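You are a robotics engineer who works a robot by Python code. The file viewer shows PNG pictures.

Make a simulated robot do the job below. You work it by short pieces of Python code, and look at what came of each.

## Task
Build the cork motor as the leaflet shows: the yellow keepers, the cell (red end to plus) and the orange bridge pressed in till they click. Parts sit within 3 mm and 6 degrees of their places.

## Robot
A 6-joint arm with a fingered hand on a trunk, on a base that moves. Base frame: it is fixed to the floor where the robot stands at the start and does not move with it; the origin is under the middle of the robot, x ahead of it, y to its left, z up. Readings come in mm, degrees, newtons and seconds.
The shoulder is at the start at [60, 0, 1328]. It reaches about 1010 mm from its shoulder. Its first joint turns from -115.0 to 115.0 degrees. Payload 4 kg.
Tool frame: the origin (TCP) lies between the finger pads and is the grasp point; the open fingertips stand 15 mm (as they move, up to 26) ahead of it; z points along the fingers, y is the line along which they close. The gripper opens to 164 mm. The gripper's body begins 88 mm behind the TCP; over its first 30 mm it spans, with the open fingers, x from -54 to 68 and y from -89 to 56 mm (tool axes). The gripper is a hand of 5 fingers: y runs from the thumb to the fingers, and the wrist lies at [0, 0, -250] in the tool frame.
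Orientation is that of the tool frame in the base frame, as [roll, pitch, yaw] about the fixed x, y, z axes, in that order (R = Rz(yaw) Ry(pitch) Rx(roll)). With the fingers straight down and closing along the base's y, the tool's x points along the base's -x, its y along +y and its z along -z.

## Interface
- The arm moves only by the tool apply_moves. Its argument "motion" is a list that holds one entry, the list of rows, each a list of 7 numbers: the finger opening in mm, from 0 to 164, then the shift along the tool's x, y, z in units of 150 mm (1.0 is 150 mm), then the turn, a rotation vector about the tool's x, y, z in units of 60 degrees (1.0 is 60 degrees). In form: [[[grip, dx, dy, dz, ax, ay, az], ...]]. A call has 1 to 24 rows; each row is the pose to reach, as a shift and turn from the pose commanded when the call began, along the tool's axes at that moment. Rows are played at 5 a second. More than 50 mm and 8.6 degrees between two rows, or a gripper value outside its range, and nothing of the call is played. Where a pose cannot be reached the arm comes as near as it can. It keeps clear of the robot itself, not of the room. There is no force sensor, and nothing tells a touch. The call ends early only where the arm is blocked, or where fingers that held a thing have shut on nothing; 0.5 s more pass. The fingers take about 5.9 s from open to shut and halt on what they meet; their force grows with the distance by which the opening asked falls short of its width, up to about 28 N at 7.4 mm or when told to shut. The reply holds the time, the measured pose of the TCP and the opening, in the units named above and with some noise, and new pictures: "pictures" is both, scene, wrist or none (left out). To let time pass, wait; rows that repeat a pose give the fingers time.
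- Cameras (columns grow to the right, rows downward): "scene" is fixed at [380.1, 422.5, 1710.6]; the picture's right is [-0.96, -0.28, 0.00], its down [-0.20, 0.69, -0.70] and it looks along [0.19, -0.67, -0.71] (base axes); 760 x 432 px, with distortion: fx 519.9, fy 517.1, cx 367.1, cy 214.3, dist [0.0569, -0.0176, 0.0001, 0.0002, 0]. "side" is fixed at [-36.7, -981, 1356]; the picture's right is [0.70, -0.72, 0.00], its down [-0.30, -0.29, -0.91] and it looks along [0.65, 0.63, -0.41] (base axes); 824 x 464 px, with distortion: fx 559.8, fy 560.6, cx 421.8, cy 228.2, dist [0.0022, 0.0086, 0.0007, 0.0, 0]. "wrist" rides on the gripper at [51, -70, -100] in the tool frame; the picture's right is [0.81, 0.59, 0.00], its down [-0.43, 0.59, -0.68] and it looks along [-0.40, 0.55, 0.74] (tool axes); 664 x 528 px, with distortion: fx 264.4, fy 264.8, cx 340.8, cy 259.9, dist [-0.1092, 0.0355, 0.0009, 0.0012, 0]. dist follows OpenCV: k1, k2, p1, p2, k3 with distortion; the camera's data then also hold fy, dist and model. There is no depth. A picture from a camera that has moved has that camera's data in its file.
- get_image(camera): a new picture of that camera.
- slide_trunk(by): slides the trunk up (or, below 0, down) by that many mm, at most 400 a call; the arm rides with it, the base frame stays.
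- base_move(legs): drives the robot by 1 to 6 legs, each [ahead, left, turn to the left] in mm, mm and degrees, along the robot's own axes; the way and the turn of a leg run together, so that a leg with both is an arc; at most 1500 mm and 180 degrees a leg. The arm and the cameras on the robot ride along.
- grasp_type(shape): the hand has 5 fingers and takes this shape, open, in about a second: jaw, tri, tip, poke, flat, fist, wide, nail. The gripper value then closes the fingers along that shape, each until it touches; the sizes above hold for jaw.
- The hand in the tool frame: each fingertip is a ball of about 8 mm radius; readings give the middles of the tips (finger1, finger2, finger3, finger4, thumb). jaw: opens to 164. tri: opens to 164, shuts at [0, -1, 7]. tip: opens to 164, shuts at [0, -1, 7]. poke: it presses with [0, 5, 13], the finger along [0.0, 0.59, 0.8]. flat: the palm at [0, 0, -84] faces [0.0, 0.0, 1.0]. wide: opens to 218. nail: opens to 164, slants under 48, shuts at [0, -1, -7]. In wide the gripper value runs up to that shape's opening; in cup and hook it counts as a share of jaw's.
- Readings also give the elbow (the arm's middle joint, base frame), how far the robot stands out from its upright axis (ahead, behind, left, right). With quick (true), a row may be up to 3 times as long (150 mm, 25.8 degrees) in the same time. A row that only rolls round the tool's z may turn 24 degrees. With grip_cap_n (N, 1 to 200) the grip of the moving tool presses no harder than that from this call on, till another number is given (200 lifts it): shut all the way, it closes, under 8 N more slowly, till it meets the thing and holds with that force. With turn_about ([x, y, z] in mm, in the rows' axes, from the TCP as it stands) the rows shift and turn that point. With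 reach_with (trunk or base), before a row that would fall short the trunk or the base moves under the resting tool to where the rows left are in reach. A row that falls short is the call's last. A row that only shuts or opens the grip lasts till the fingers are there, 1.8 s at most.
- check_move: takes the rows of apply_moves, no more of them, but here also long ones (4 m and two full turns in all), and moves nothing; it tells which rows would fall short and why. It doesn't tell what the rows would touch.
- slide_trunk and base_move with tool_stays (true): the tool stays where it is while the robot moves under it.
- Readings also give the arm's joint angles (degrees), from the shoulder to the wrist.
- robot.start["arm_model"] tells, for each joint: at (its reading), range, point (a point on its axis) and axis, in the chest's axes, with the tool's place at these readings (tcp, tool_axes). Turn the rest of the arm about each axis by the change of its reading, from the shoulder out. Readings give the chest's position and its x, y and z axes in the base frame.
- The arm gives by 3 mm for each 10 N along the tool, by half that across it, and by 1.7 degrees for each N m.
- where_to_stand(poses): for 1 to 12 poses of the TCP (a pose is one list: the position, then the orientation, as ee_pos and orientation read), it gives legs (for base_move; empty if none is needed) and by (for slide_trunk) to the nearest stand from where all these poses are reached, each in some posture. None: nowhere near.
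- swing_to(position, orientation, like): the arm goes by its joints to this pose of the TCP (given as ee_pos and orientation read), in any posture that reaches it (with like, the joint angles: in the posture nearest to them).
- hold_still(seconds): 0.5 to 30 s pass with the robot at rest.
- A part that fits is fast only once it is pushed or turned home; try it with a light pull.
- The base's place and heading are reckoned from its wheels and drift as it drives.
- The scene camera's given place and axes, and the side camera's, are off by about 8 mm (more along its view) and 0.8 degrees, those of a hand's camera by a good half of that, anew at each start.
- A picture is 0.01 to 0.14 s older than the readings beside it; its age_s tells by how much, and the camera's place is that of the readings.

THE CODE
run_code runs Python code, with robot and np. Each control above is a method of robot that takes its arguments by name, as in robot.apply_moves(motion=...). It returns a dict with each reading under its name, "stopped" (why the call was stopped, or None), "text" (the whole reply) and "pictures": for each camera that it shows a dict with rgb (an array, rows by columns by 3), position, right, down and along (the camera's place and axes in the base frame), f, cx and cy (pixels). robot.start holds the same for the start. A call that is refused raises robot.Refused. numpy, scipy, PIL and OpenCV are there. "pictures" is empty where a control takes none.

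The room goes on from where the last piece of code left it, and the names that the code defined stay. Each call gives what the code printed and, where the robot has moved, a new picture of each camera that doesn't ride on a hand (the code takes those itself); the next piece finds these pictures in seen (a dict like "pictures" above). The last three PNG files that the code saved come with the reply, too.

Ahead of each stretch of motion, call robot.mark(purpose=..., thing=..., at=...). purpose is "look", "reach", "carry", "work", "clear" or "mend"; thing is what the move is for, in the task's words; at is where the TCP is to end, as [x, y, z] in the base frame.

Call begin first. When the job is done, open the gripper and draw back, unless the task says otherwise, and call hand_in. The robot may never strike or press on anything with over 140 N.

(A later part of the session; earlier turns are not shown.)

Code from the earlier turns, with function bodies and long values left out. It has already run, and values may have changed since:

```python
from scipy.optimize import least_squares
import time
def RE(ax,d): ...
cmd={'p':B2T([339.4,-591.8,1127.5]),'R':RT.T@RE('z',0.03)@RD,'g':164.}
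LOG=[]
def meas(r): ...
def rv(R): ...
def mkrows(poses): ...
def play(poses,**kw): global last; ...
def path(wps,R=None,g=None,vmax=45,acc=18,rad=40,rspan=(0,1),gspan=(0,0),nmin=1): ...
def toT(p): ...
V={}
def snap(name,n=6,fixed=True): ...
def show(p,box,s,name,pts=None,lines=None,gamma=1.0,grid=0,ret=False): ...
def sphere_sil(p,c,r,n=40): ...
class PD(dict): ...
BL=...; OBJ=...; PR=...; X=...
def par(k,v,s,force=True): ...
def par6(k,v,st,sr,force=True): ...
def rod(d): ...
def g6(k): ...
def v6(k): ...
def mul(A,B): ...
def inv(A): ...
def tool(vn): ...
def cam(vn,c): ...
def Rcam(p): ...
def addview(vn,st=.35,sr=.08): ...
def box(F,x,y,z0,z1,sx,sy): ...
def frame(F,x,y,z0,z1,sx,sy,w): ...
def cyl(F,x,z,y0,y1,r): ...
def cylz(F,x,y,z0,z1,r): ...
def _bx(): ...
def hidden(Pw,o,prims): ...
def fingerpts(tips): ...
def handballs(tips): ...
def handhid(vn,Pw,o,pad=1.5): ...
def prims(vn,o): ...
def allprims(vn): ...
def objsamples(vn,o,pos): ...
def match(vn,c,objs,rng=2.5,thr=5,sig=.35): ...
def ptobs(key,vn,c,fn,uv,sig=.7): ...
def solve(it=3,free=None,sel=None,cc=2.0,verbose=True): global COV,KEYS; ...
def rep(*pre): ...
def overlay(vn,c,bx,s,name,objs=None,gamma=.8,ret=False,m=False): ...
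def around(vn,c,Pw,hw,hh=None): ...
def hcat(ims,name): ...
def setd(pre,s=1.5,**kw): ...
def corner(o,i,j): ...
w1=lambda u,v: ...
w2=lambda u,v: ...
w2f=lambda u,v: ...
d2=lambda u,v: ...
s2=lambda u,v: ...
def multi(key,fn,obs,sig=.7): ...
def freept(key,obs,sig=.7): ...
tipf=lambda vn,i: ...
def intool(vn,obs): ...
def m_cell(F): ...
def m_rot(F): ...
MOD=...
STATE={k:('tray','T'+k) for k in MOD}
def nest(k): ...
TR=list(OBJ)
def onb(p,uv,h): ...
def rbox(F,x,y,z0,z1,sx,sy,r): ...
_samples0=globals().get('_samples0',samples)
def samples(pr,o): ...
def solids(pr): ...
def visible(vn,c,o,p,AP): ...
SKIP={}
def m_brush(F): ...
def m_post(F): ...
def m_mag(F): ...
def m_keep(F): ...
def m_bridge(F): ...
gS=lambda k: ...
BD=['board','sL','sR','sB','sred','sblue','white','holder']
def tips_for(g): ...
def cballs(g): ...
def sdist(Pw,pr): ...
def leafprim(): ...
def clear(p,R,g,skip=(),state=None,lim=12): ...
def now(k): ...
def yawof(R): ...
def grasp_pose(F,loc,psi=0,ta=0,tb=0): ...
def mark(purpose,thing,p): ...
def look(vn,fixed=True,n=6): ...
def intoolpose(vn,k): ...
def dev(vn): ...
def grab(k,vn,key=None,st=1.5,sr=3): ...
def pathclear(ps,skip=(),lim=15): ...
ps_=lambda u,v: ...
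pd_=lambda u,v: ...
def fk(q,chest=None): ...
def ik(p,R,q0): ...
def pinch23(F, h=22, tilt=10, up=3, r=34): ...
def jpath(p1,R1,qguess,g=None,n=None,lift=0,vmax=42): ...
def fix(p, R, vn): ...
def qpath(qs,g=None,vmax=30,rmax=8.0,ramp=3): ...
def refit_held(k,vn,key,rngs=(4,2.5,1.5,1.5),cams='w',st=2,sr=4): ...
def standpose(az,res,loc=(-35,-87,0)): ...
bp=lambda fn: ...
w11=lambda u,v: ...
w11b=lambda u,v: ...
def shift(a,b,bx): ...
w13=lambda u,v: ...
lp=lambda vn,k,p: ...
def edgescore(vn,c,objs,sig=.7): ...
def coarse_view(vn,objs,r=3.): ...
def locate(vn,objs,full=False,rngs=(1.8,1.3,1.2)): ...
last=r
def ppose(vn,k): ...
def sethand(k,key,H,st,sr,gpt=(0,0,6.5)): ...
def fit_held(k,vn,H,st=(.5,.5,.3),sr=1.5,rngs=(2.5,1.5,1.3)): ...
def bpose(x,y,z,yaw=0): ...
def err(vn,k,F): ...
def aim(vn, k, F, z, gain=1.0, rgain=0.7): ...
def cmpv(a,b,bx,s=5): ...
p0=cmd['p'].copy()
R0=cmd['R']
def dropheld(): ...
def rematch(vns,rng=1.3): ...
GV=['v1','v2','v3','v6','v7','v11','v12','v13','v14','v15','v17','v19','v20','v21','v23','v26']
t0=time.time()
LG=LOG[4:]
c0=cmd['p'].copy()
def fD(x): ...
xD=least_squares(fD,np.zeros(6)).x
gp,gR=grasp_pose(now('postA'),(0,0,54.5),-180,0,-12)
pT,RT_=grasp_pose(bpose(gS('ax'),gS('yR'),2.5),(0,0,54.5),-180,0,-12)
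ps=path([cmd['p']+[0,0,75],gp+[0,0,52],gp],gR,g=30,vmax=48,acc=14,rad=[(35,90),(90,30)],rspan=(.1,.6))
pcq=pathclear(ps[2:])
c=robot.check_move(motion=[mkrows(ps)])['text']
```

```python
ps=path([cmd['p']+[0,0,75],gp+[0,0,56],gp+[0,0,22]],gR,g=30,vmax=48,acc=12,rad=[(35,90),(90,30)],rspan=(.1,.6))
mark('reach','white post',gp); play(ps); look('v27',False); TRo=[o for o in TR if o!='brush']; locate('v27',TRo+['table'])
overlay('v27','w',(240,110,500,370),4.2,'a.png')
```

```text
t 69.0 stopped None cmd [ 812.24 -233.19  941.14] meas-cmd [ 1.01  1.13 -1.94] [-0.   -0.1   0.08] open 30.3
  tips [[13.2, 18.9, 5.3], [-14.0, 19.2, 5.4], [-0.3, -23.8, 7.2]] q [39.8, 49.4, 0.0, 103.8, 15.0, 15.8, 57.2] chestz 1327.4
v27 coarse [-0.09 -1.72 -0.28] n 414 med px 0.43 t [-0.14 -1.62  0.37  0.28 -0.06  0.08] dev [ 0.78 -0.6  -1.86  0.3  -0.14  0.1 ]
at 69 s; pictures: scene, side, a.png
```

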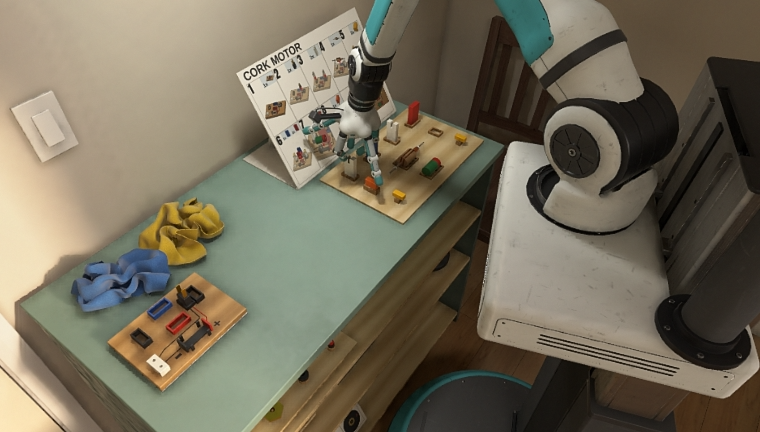

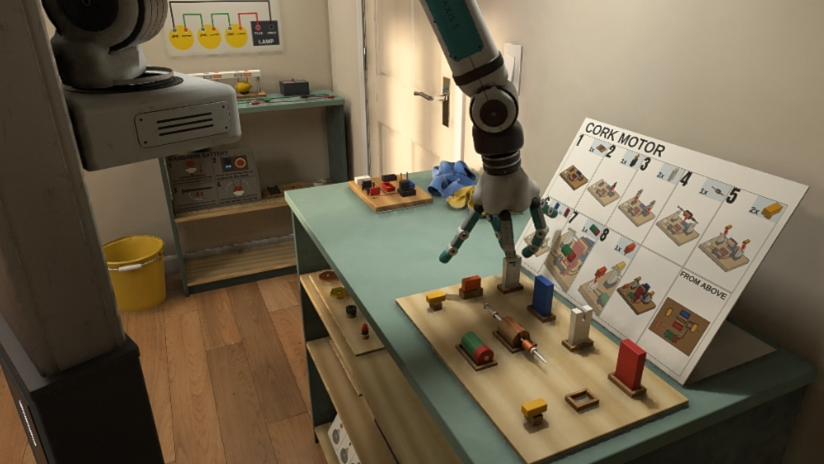

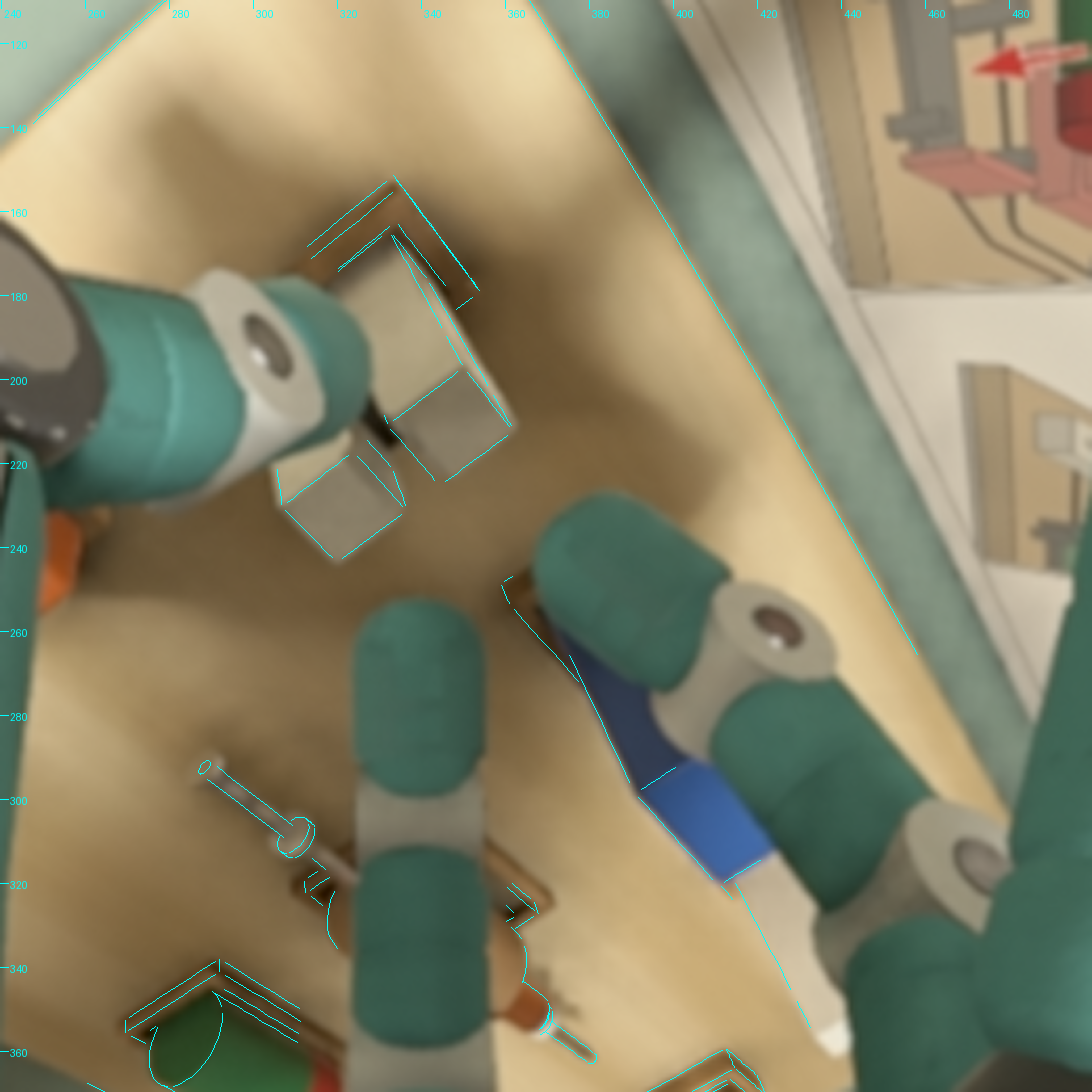

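```python
X['dpost.sd']=14; PR['dpost.sd']=(14,2)
GV.append('v27')
def globalfit(n=3,new=None,rng=2):
    dropheld()
    for it in range(n):
        rematch([g for g in GV if g!=new])
        if new: rematch([new],rng if it<n-1 else 1.3)
        for c in 'sd': match('v0',c,TR+BD,1.2)
        solve(2,verbose=False)
globalfit(5,'v27'); rep('he','tray','dpost','TpostA','t_v27'); print(dev('v27'))
gp,gR=grasp_pose(now('postA'),(0,0,54),-180,0,-12); pc,Rc=fix(gp+[0,-.8,0],gR,'v27')
play(path([pc],Rc,g=24,vmax=9,acc=5)); look('v28',False); locate('v28',TRo+['table'])
print('tip centre in part',mul(inv(intoolpose('v28','postA')),(np.array([0,0,6.5]),np.eye(3)))[0])
overlay('v28','w',(270,140,420,290),5,'a.png')
```

```text
he x=-5.10(0.24) y=4.94(0.20) z=0.38(0.23) rx=-0.46(0.03) ry=0.32(0.03) rz=-0.38(0.04)
tray x=742.42(0.25) y=-372.39(0.18) z=857.89(0.29) rx=-0.12(0.03) ry=-0.13(0.05) rz=-0.58(0.05)
dpost sx=29.82(0.16) sy=11.97(0.20) h=62.39(0.25) sw=5.20(0.30) sd=16.75(1.12) r=0.30(0.32)
TpostA x=70.41(0.14) y=140.77(0.19) rz=0.14(0.29)
t_v27 x=0.17(0.31) y=-0.86(0.29) z=-0.36(0.27) rx=0.04(0.06) ry=-0.03(0.07) rz=0.05(0.04)
[ 1.09  0.16 -2.59  0.06 -0.12  0.07]
t 70.3 stopped None cmd [ 811.59 -233.18  921.2 ] meas-cmd [ 0.93  0.21 -0.2 ] [0.07 0.19 0.12] open 25.8
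  tips [[13.8, 17.7, 6.0], [-11.4, 16.7, 6.6], [-0.5, -19.0, 6.1]] q [39.8, 51.8, 0.0, 102.7, 15.0, 14.8, 56.8] chestz 1327.4
v28 coarse [-0.28 -0.67 -0.96] n 408 med px 0.29 t [-0.32 -0.37 -0.99 -0.06 -0.06 -0.1 ] dev [ 0.11  0.05 -0.7  -0.06  0.17 -0.08]
tip centre in part [-1.1  -0.94 56.37]
at 70 s; pictures: scene, side, a.png
```

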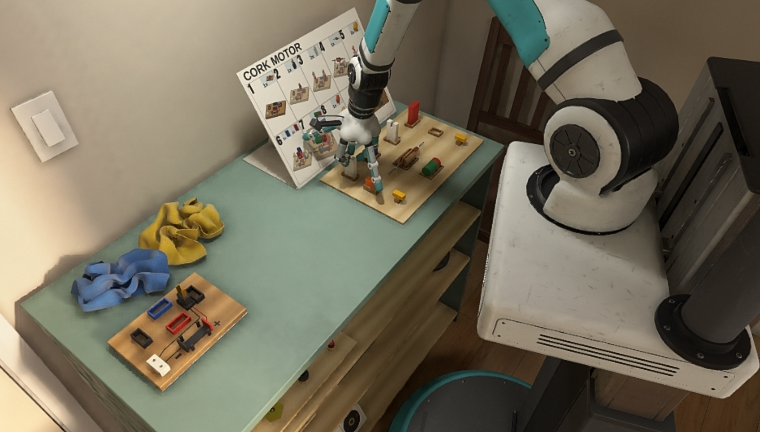

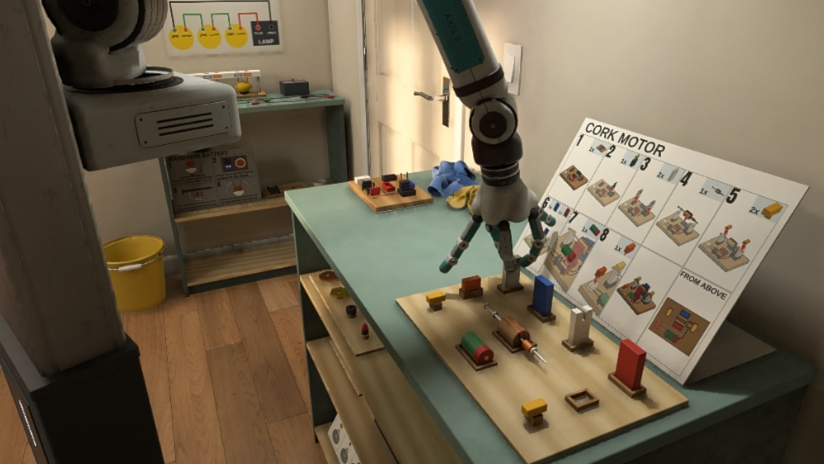

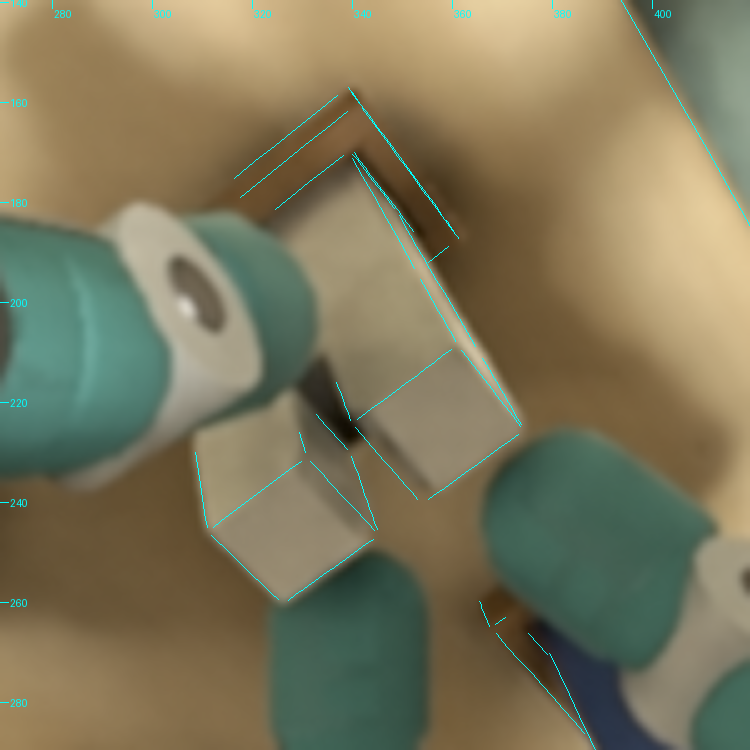

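```python
p1=cmd['p']+[.8,0,-2]
play([(p1,cmd['R'],24),(p1,cmd['R'],8)],grip_cap_n=4); look('v29',False); print(last['fingertips']); locate('v29',[o for o in TRo if o!='postA']+['table'])
H0=intoolpose('v29','postA'); print(mul(inv(H0),(np.array([0,0,6.5]),np.eye(3)))[0])
SKIP['postA']=SKIP['postB']=lambda L:(np.abs(L[:,2]-X['dpost.h']+X['dpost.sd'])<.01)|(np.abs(L[:,0])<5)
H=fit_held('postA','v29',H0,st=(.5,.6,.2))
overlay('v29','w',(280,150,410,280),5,'a.png')
```

```text
t 71.8 stopped None cmd [ 812.39 -233.18  919.2 ] meas-cmd [-0.07 -0.4   0.8 ] [0.07 0.19 0.12] open 10.1
  tips [[8.4, 12.4, 7.5], [-7.6, 11.2, 7.0], [-0.2, -12.6, 7.4]] q [39.8, 52.2, 0.0, 102.3, 15.1, 14.8, 56.7] chestz 1327.4
[[105.3, -34.0, -5.2], [8.4, 12.4, 7.5], [-7.6, 11.2, 7.0], [-105.2, -34.1, -4.9], [-0.2, -12.6, 7.4]]
v29 coarse [ 0.64 -0.18 -0.07] n 272 med px 0.32 t [ 0.78 -0.55 -0.54 -0.08 -0.04 -0.16] dev [ 0.37 -0.35 -0.71 -0.04  0.16 -0.08]
[-0.04 -1.33 54.35]
held postA d [ 0.28  0.09 -0.18 -0.44 -0.18 -0.42] n 82 med px 0.18
at 72 s; pictures: scene, side, a.png
```

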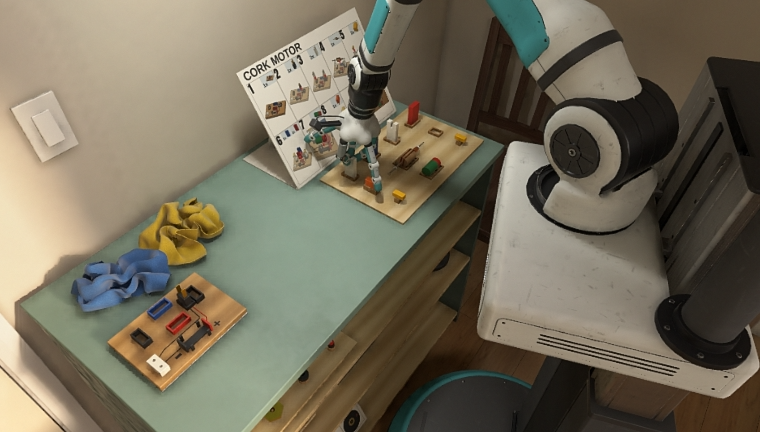

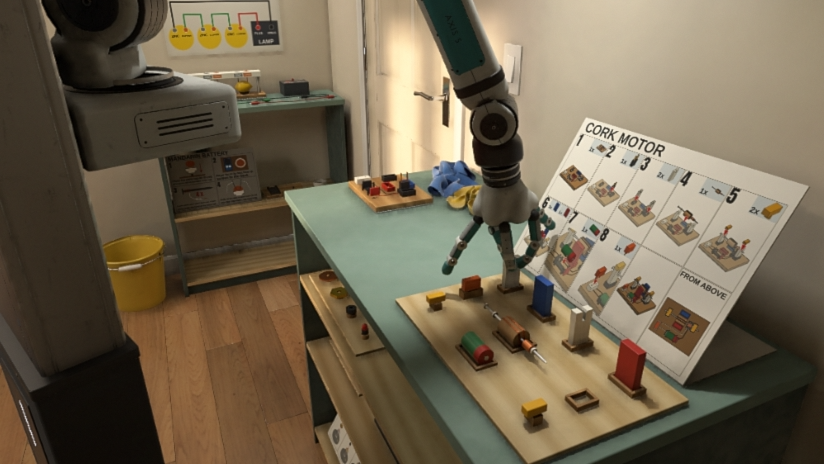

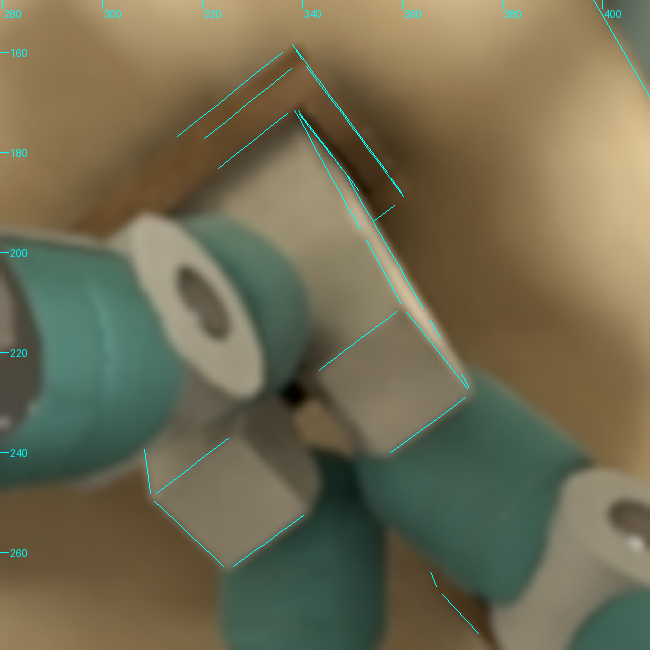

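```python
Fs=bpose(gS('ax'),gS('yR'),0); pT,RT_=mul(Fs,inv(H)); ph=pT+[0,-1,21]
ps=path([cmd['p']+[0,0,42],ph+[0,0,14],ph],RT_,vmax=40,acc=8,rad=[(26,60),(60,12)],rspan=(.1,.6)); print(len(ps),pathclear(ps,('postA',)))
mark('carry','white post',pT); play(ps); look('v30',False); BDo=BD+['brush']; locate('v30',BDo)
H=fit_held('postA','v30',H,st=.3,sr=1.5); print(err('v30','postA',Fs))
hcat([overlay('v30','w',(280,120,410,280),5,None,ret=True),cmpv('v29','v30',(290,150,390,280),5)],'a.png')
```

```text
18 {'brush': (13.8, (4, 2), 17)}
t 76.5 stopped None cmd [830.94 239.28 949.25] meas-cmd [ 1.64 -0.29 -0.95] [ 0.3  -0.07 -0.02] open 9.9
  tips [[8.4, 12.4, 7.5], [-7.6, 11.2, 7.0], [-0.2, -12.6, 7.4]] q [-10.3, 54.9, 0.0, 89.0, -12.5, 25.7, 132.1] chestz 1326.7
v30 coarse [ 0.41 -0.07  1.41] n 538 med px 0.19 t [ 0.05 -0.08  0.69  0.06 -0.11 -0.02] dev [ 1.14  0.28 -0.18  0.25 -0.15 -0.09]
held postA d [-0.04 -0.51  0.15  0.34 -0.4   0.79] n 77 med px 0.2
[ 1.04  0.61 20.69  0.75  0.25 -0.79]
at 77 s; pictures: scene, side, a.png
```

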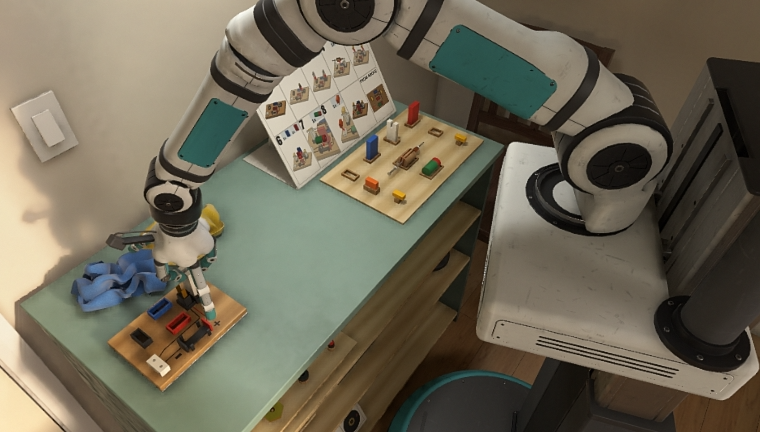

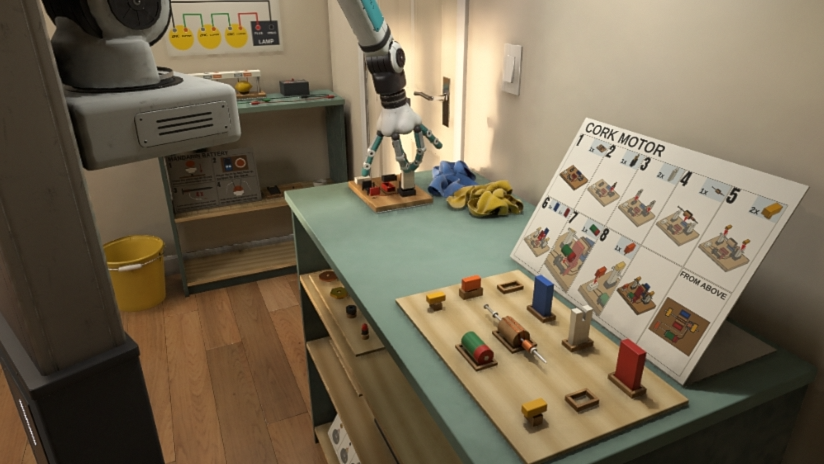

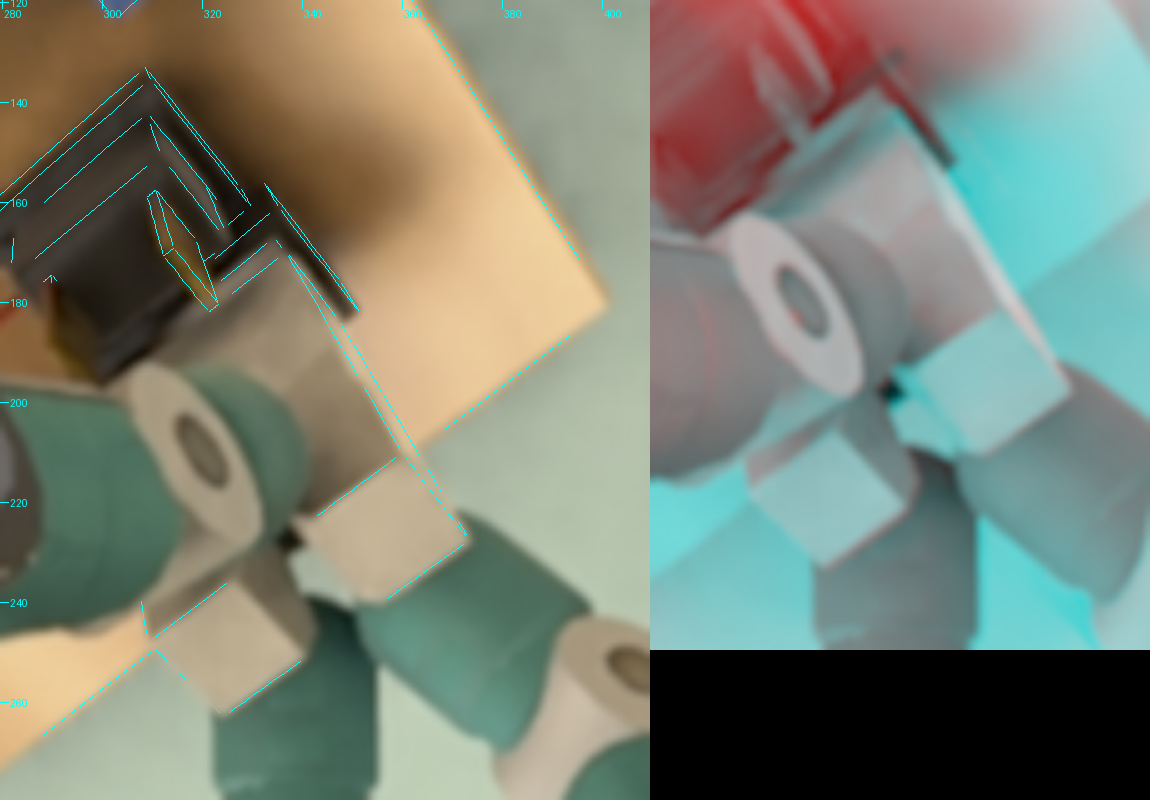

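```python
pc,Rc=aim('v30','postA',Fs,15.5,rgain=.5); pc+=[0,.3,0]
play(path([pc],Rc,vmax=3,acc=3)); look('v31',False); locate('v31',BDo); H=fit_held('postA','v31',H,st=.15,sr=.5); print(err('v31','postA',Fs))
hcat([overlay('v31','w',(300,145,380,235),8,None,ret=True,gamma=.6,m=True),show(V['v31']['w'],(300,145,380,235),8,None,ret=True,gamma=.6)],'a.png')
```

```text
t 77.5 stopped None cmd [829.81 239.38 944.07] meas-cmd [-0.29  0.4   1.13] [ 0.09 -0.23  0.06] open 9.9
  tips [[8.3, 11.3, 7.6], [-7.6, 11.2, 7.0], [-0.2, -12.6, 7.4]] q [-10.7, 55.2, 0.0, 89.1, -13.8, 25.3, 133.1] chestz 1326.7
v31 coarse [ 1.05 -0.17 -0.18] n 564 med px 0.21 t [ 1.16 -0.42  0.1   0.14 -0.07  0.03] dev [ 0.5   0.65  1.14  0.19 -0.21  0.03]
held postA d [ 0.01 -0.06  0.02  0.21 -0.1  -0.06] n 67 med px 0.21
[-0.65  0.85 16.81  0.5   0.16 -0.17]
at 78 s; pictures: scene, side, a.png
```

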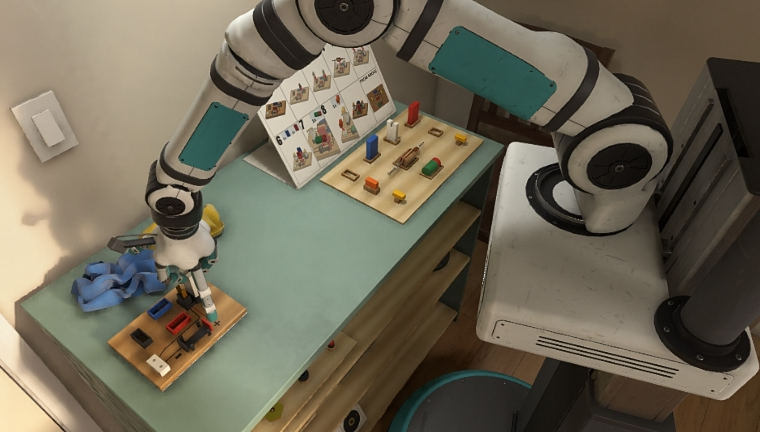

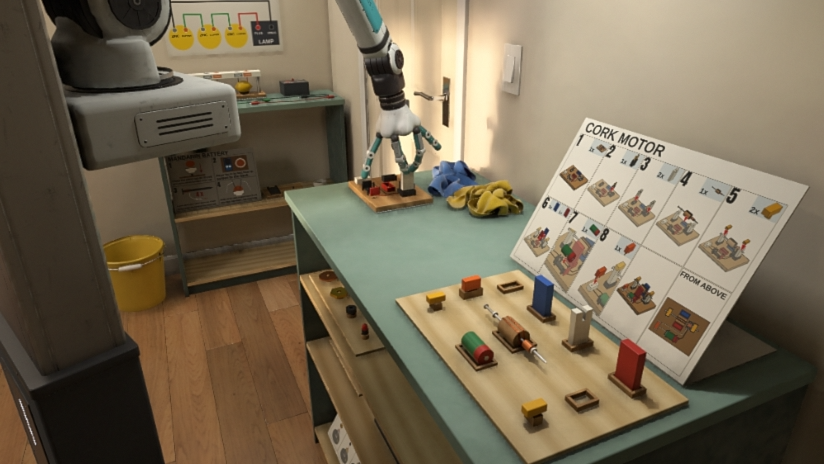

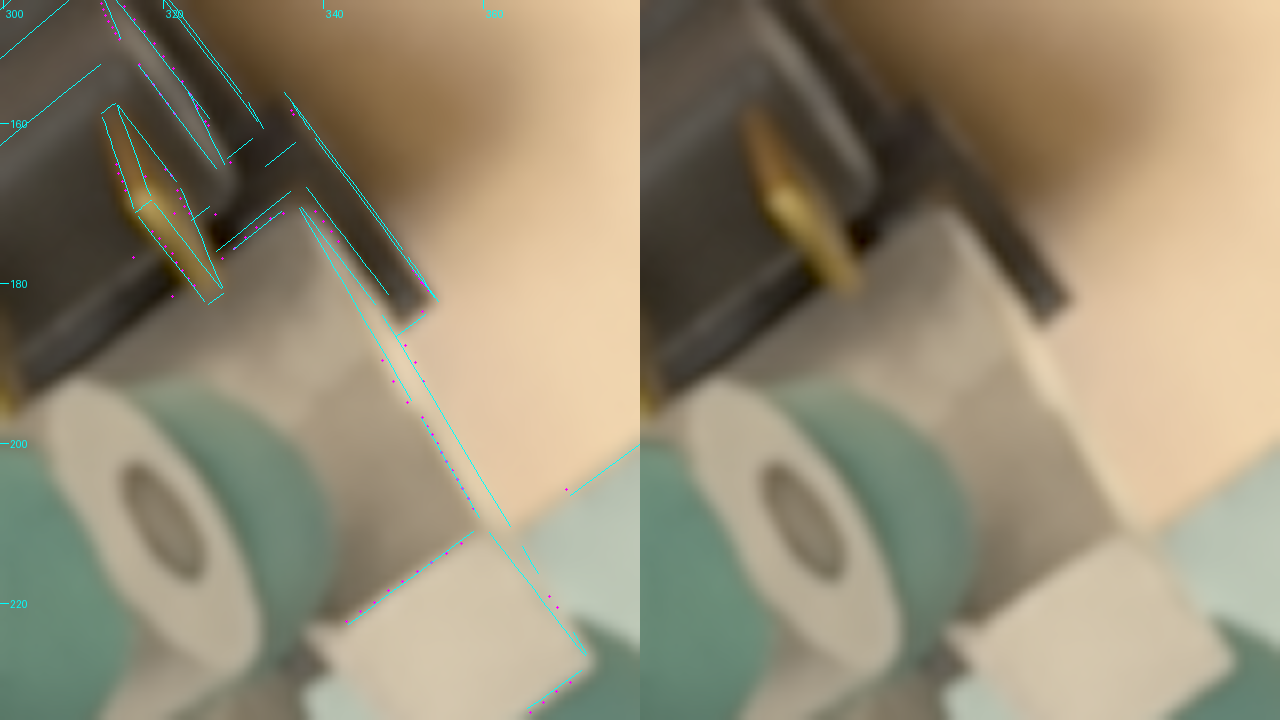

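```python
p1=cmd['p']+[.5,-.7,0]; R0=cmd['R']
play([(p1-[0,0,z],R0,8) for z in (1.2,2.7,4.2,6.2)]); look('v32',False); locate('v32',BDo); H2=fit_held('postA','v32',H,st=(.4,.4,1),sr=2); print(err('v32','postA',Fs))
hcat([overlay('v32','w',(295,145,385,270),5,None,ret=True,gamma=.6),cmpv('v31','v32',(295,145,385,270),5)],'a.png')
```

```text
t 78.8 stopped None cmd [830.31 238.68 937.87] meas-cmd [0.96 0.99 0.33] [ 0.09 -0.23  0.06] open 10.1
  tips [[8.2, 10.9, 7.0], [-7.6, 11.2, 7.0], [-0.2, -12.6, 7.4]] q [-10.5, 56.0, 0.0, 88.8, -14.1, 24.8, 133.2] chestz 1326.7
v32 coarse [-0.11 -0.53  0.39] n 570 med px 0.2 t [ 0.06 -0.56  0.08  0.1  -0.07  0.08] dev [ 0.18  0.2   0.44  0.17 -0.24  0.04]
held postA d [ 0.31  0.09 -0.07 -0.08 -0.04 -1.39] n 69 med px 0.13
[-0.26 -0.78 10.03  0.1   0.17  1.17]
at 79 s; pictures: scene, side, a.png
```

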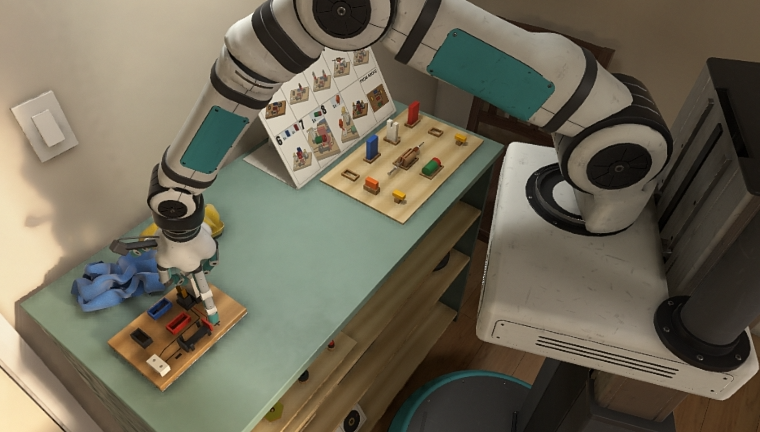

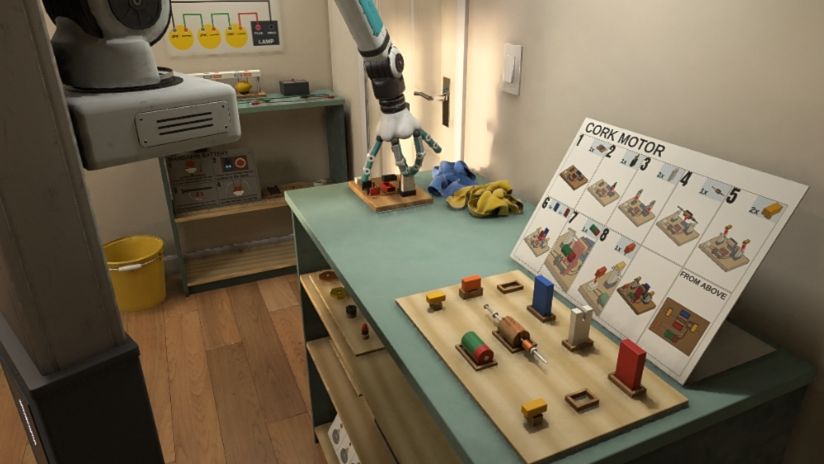

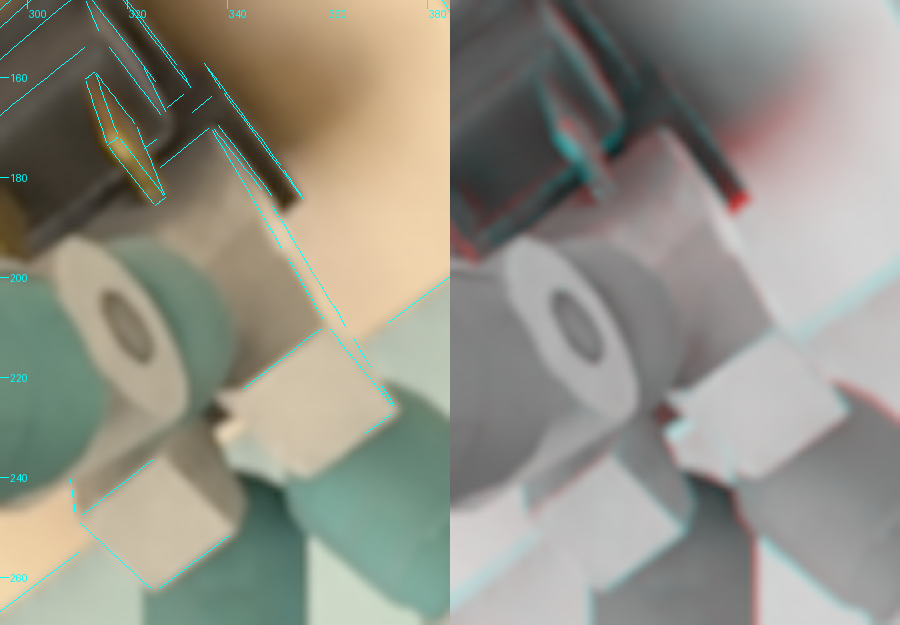

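```python
p1=cmd['p']+[.1,.4,0]
play([(p1-[0,0,2.5],R0,8),(p1-[0,0,5.3],R0,8)]); mark('clear','white post',cmd['p']); play([(cmd['p'],R0,22)])
def placed(k,vn,xyz,st=(.4,.4,2),sr=(.5,.5,1),objs=None,rngs=(2.5,1.5,1.3)):
    par6('B'+k,list(xyz)+[0,0,0],st,sr); STATE[k]=('board','B'+k); look(vn,False); locate(vn,objs or BDo)
    for rng in rngs: match(vn,'w',[k],rng); solve(2,free=lambda x:x.startswith('B'+k+'.'),verbose=False)
    rep('B'+k)
placed('postA','v33',(gS('ax'),gS('yR'),0)); overlay('v33','w',(280,130,410,280),4.5,'a.png',gamma=.6)
```

```text
t 79.5 stopped None cmd [830.41 239.08 932.57] meas-cmd [0.41 0.64 0.93] [ 0.09 -0.23  0.06] open 10.1
  tips [[8.2, 10.9, 7.0], [-7.6, 11.2, 7.0], [-0.2, -12.6, 7.4]] q [-10.6, 56.7, 0.0, 88.4, -14.2, 24.6, 133.4] chestz 1326.7
t 81.0 stopped None cmd [830.41 239.08 932.57] meas-cmd [0.32 0.61 1.03] [ 0.09 -0.23  0.06] open 20.6
  tips [[11.8, 15.9, 7.1], [-10.9, 15.0, 6.7], [0.0, -19.0, 7.2]] q [-10.6, 56.7, 0.0, 88.4, -14.2, 24.6, 133.4] chestz 1326.7
v33 coarse [ 0.17  0.18 -0.17] n 486 med px 0.19 t [ 0.27  0.1   0.    0.13 -0.05 -0.01] dev [ 0.63  0.23  0.91  0.18 -0.23  0.03]
BpostA x=25.91(0.16) y=-58.76(0.33) z=1.88(0.43) rx=-0.63(0.30) ry=0.09(0.20) rz=0.53(0.32)
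at 81 s; pictures: scene, side, a.png
```

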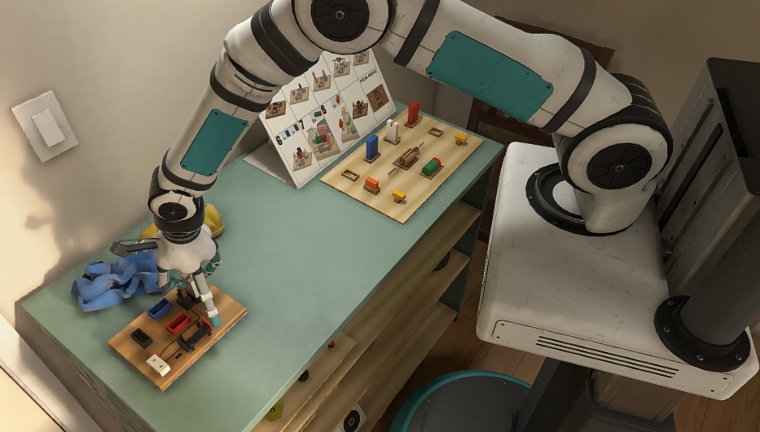

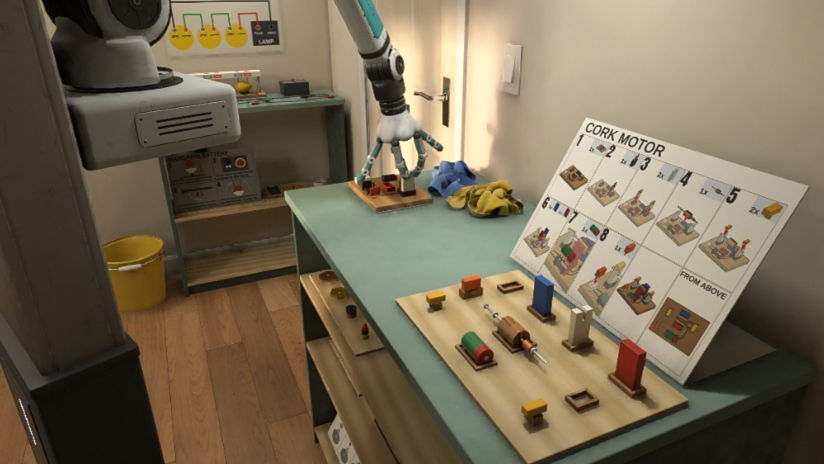

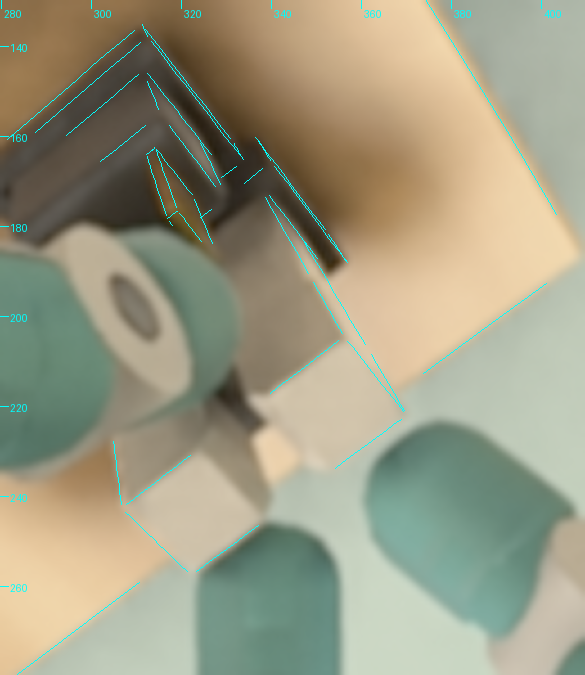

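```python
par6('BpostA',[gS('ax'),gS('yR'),0,0,0,0],[.4,.4,0],[0,0,1]); match('v33','w',['postA'],2); solve(2,free=lambda x:x.startswith('BpostA.'),verbose=False); rep('BpostA')
BDo=BD+['brush','postA']; TRo=[o for o in TRo if o!='postA']
gp,gR=grasp_pose(now('postB'),(0,-1,53),-180,0,-12); print(clear(gp,gR,28,lim=20))
ps=path([cmd['p']+[0,0,45],gp+[0,0,52],gp+[0,0,3]],gR,g=28,vmax=48,acc=9,rad=[(28,70),(60,26)],rspan=(.1,.6))
pcq=pathclear(ps[1:]); print(len(ps),pcq); c=robot.check_move(motion=[mkrows(ps)])['text']; print(c[:30])
mark('reach','white post',gp); play(ps); look('v34',False); locate('v34',TRo+['table']); GV+=['v30','v33','v34']; globalfit(3,'v34')
def tipin(vn,k): return mul(inv(intoolpose(vn,k)),(np.array([0,0,6.5]),np.eye(3)))[0]
print(tipin('v34','postB')); rep('he','dpost','TpostB','BpostA')
overlay('v34','w',(200,110,480,360),3.5,'a.png')
```

```text
BpostA x=25.78(0.07) y=-59.06(0.06) rz=0.42(0.33)
[('postB', 4.3, (2, 2)), ('leaf', 11.8, (0, 2))]
21 {'brush': (14.6, (4, 2), 0), 'postA': (9.9, (2, 2), 0), 'postB': (4.3, (2, 2), 18), 'leaf': (13.3, (0, 2), 19)}
every row is in reach
fingerti
t 86.2 stopped None cmd [ 810.78 -413.99  920.98] meas-cmd [ 0.61 -0.1  -0.48] [-0.1   0.1  -0.07] open 29.2
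  tips [[13.2, 17.7, 6.8], [-13.0, 17.3, 6.0], [0.6, -21.7, 6.0]] q [56.3, 59.9, 0.0, 84.0, 15.1, 27.0, 41.5] chestz 1326.9
v34 coarse [ 0.48 -0.39  1.64] n 529 med px 0.48 t [ 0.47 -0.81  1.26  0.3   0.11 -0.01] dev [ 0.9   0.12  0.39  0.2   0.24 -0.12]
[ 0.71 -0.8  56.95]
he x=-5.05(0.20) y=5.21(0.17) z=0.43(0.22) rx=-0.42(0.03) ry=0.35(0.03) rz=-0.34(0.03)
dpost sx=30.20(0.10) sy=12.51(0.12) h=62.66(0.16) sw=5.06(0.22) sd=17.28(0.82) r=0.75(0.20)
TpostB x=70.27(0.10) y=-40.11(0.14) rz=0.87(0.25)
BpostA x=25.77(0.10) y=-59.17(0.15) rz=0.36(0.31)
at 86 s; pictures: scene, side, a.png
```

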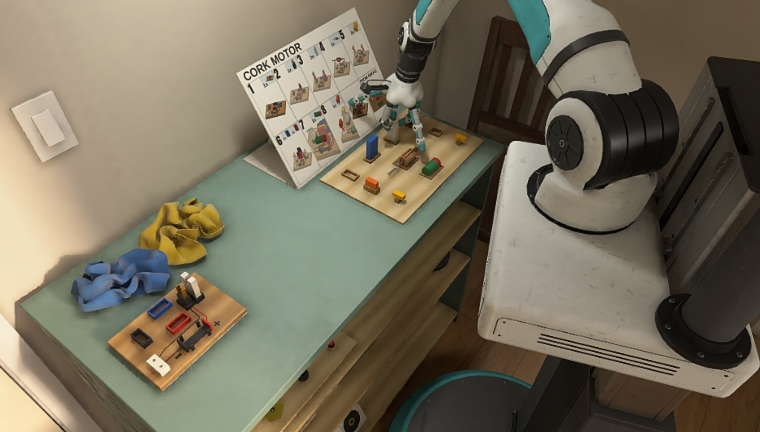

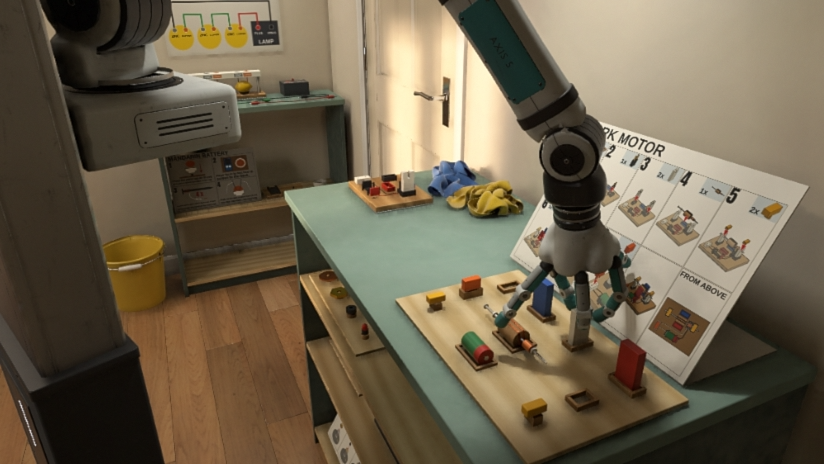

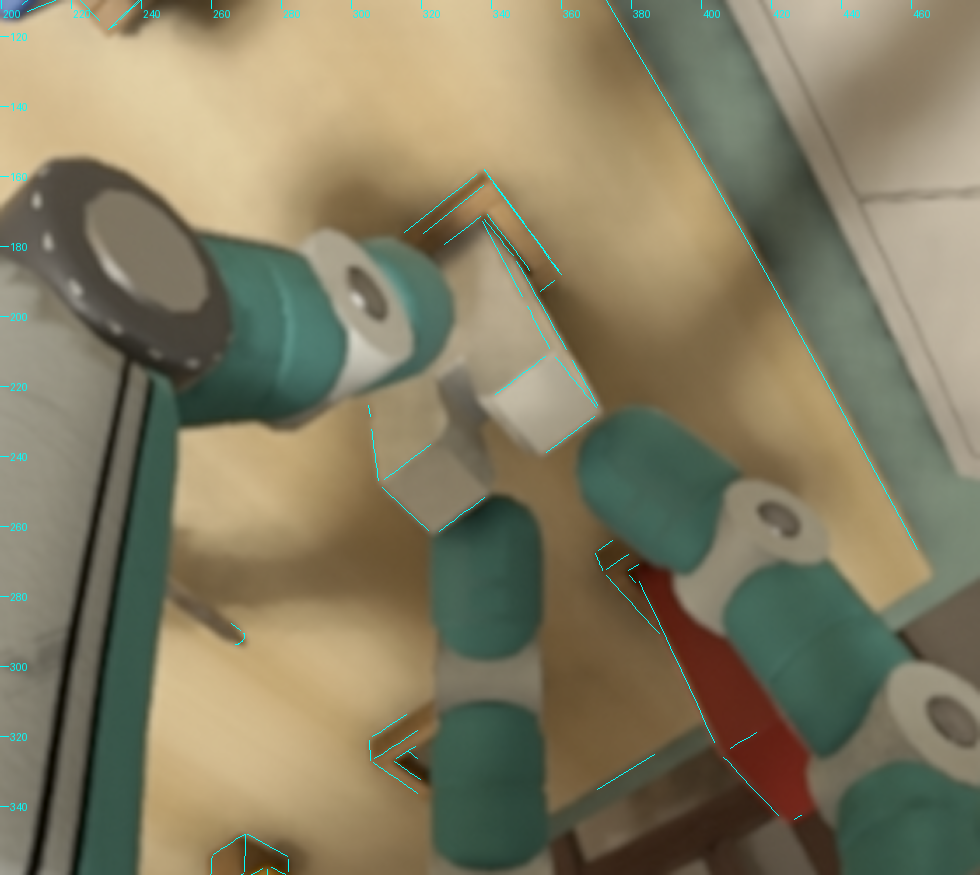

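```python
p1=cmd['p']+[-.6,-.2,-3]
play([(p1,cmd['R'],24),(p1,cmd['R'],8)],grip_cap_n=4); look('v35',False); print(last['fingertips']); TRo=[o for o in TRo if o!='postB']; locate('v35',TRo+['table'])
print(tipin('v35','postB')); H=fit_held('postB','v35',intoolpose('v35','postB'),st=(.5,.6,.2))
if 8.5<last['opening']<13:
    Fs=bpose(gS('ax'),gS('yL'),0); pT,RT_=mul(Fs,inv(H)); ph=pT+[-.5,-.3,19]; zt=cmd['p'][2]+92
    ps=path([[*cmd['p'][:2],zt],[*ph[:2],zt],ph],RT_,vmax=48,acc=14,rad=[(45,55),(85,40)],rspan=(.1,.6)); print(len(ps),pathclear(ps,('postB',)))
    def partclear(ps,k,H,skip=()):
        V['_']={'state':STATE}; best={}; a=[(cmd['p'],cmd['R'],0)]+list(ps)
        for i in range(len(ps)):
            for u in(.33,.66,1):
                F=mul((a[i][0]*(1-u)+a[i+1][0]*u,a[i+1][1]),H); Pw=np.concatenate([_samples0(q,np.array([0,0,5000.]))[0] for q in MOD[k](F)])
                for o in OBJ:
                    if o==k or o in skip or o in('tray','table','n'+k): continue
                    d=min(sdist(Pw,q).min() for q in prims('_',o))
                    if d<20 and (o not in best or d<best[o][0]): best[o]=(round(float(d),1),i)
        del V['_']; return best
    print(partclear(ps,'postB',H))
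```

```text
t 87.7 stopped None cmd [ 810.18 -414.19  917.98] meas-cmd [-0.1   0.47 -0.38] [-0.1   0.2  -0.07] open 13.0
  tips [[7.4, 10.9, 5.8], [-7.4, 12.4, 5.9], [-0.2, -12.8, 6.3]] q [56.4, 60.2, 0.0, 84.1, 15.3, 26.7, 41.2] chestz 1326.9
[[105.7, -35.0, -4.6], [7.4, 10.9, 5.8], [-7.4, 12.4, 5.9], [-106.1, -33.2, -5.2], [-0.2, -12.8, 6.3]]
v35 coarse [-0.  0. -0.] n 485 med px 0.35 t [-0.09  0.38 -0.17 -0.24 -0.14  0.13] dev [-0.4   0.85 -1.08 -0.39  0.05 -0.  ]
[-1.09 -0.57 52.86]
held postB d [-0.23 -1.02 -0.03  0.46 -0.06 -1.52] n 82 med px 0.18
at 88 s; pictures: scene, side
```

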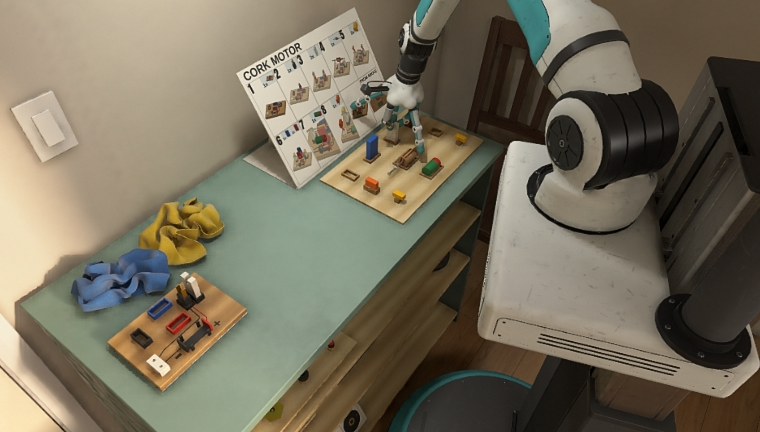

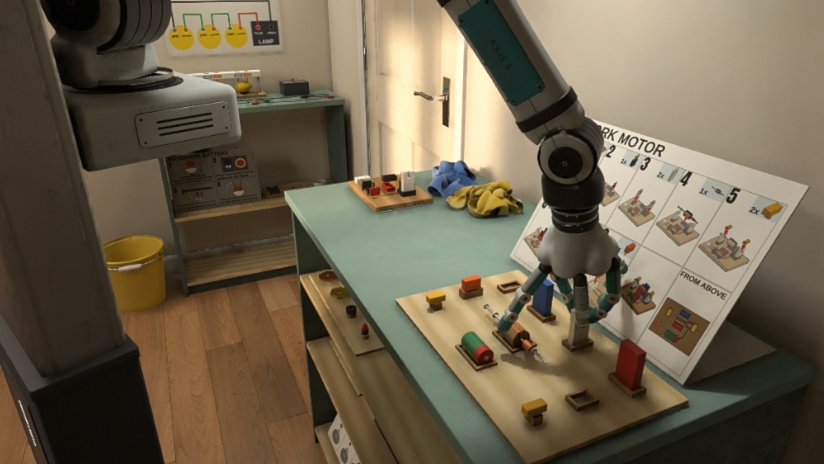

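```python
def partclear(ps,k,H,skip=()):
    V['_']={'state':STATE}; best={}; a=[(cmd['p'],cmd['R'],0)]+list(ps); OP={o:prims('_',o) for o in OBJ if not(o==k or o in skip or o in('tray','table','n'+k))}
    for i in range(len(ps)):
        for u in(.33,.66,1):
            F=mul((a[i][0]*(1-u)+a[i+1][0]*u,a[i+1][1]),H); Pw=np.concatenate([_samples0(q,np.array([0,0,5000.]))[0] for q in MOD[k](F)])
            for o in OP:
                d=min(sdist(Pw,q).min() for q in OP[o])
                if d<20 and (o not in best or d<best[o][0]): best[o]=(round(float(d),1),i)
    del V['_']; return best
Fs=bpose(gS('ax'),gS('yL'),0); pT,RT_=mul(Fs,inv(H)); ph=pT+[-.5,-.3,20]; zt=cmd['p'][2]+92
ps=path([[*cmd['p'][:2],zt],[*ph[:2],zt],ph],RT_,vmax=48,acc=12,rad=[(45,55),(85,40)],rspan=(.1,.6)); pq=partclear(ps,'postB',H); print(len(ps),pathclear(ps,('postB',)),pq)
c=robot.check_move(motion=[mkrows(ps)])['text']; print(c[:60])
if c.startswith('every') and all(d>9 for o,(d,i) in pq.items() if o!='sL'):
    mark('carry','white post',pT); play(ps); look('v36',False); locate('v36',BDo); GV.append('v36'); globalfit(2,'v36'); rep('dS')
    Fs=bpose(gS('ax'),gS('yL'),0); H=fit_held('postB','v36',H,st=.3,sr=1.5); print(err('v36','postB',Fs))
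    hcat([overlay('v36','w',(280,120,410,280),5,None,ret=True),cmpv('v35','v36',(290,150,390,280),5)],'a.png')
```

```text
23 {} {'sL': (6.5, 22)}
every row is in reach
fingertips at the last pose, as now be
t 93.5 stopped None cmd [830.24 360.35 947.41] meas-cmd [0.19 1.23 2.39] [0.12 0.07 0.14] open 12.9
  tips [[7.4, 11.3, 5.8], [-8.0, 11.1, 6.3], [-0.1, -13.8, 6.1]] q [-20.1, 64.2, 0.0, 69.2, -13.2, 38.3, 142.5] chestz 1326.9
v36 coarse [-0.27  1.73  0.4 ] n 228 med px 0.2 t [-0.23  1.46 -0.2   0.05 -0.09 -0.09] dev [-0.26  2.65  2.08  0.1   0.1   0.09]
dS ax=25.76(0.04) yL=61.15(0.08) yR=-59.39(0.08) yB=-38.33(0.07) xr=-1.52(0.03) xb=52.79(0.06) ym=0.90(0.06) w=2.97(0.01) px=30.85(0.04) py=12.83(0.02) ph=13.47(0.03) bx=24.86(0.03) by=14.90(0.03) bh=9.41(0.03) mx=14.89(0.02) my=34.89(0.04) mh=11.48(0.03)
held postB d [-0.29 -0.55 -0.08  0.32 -0.1   1.35] n 88 med px 0.18
[-1.1   3.66 22.1   0.72  0.17 -1.14]
at 94 s; pictures: scene, side, a.png
```

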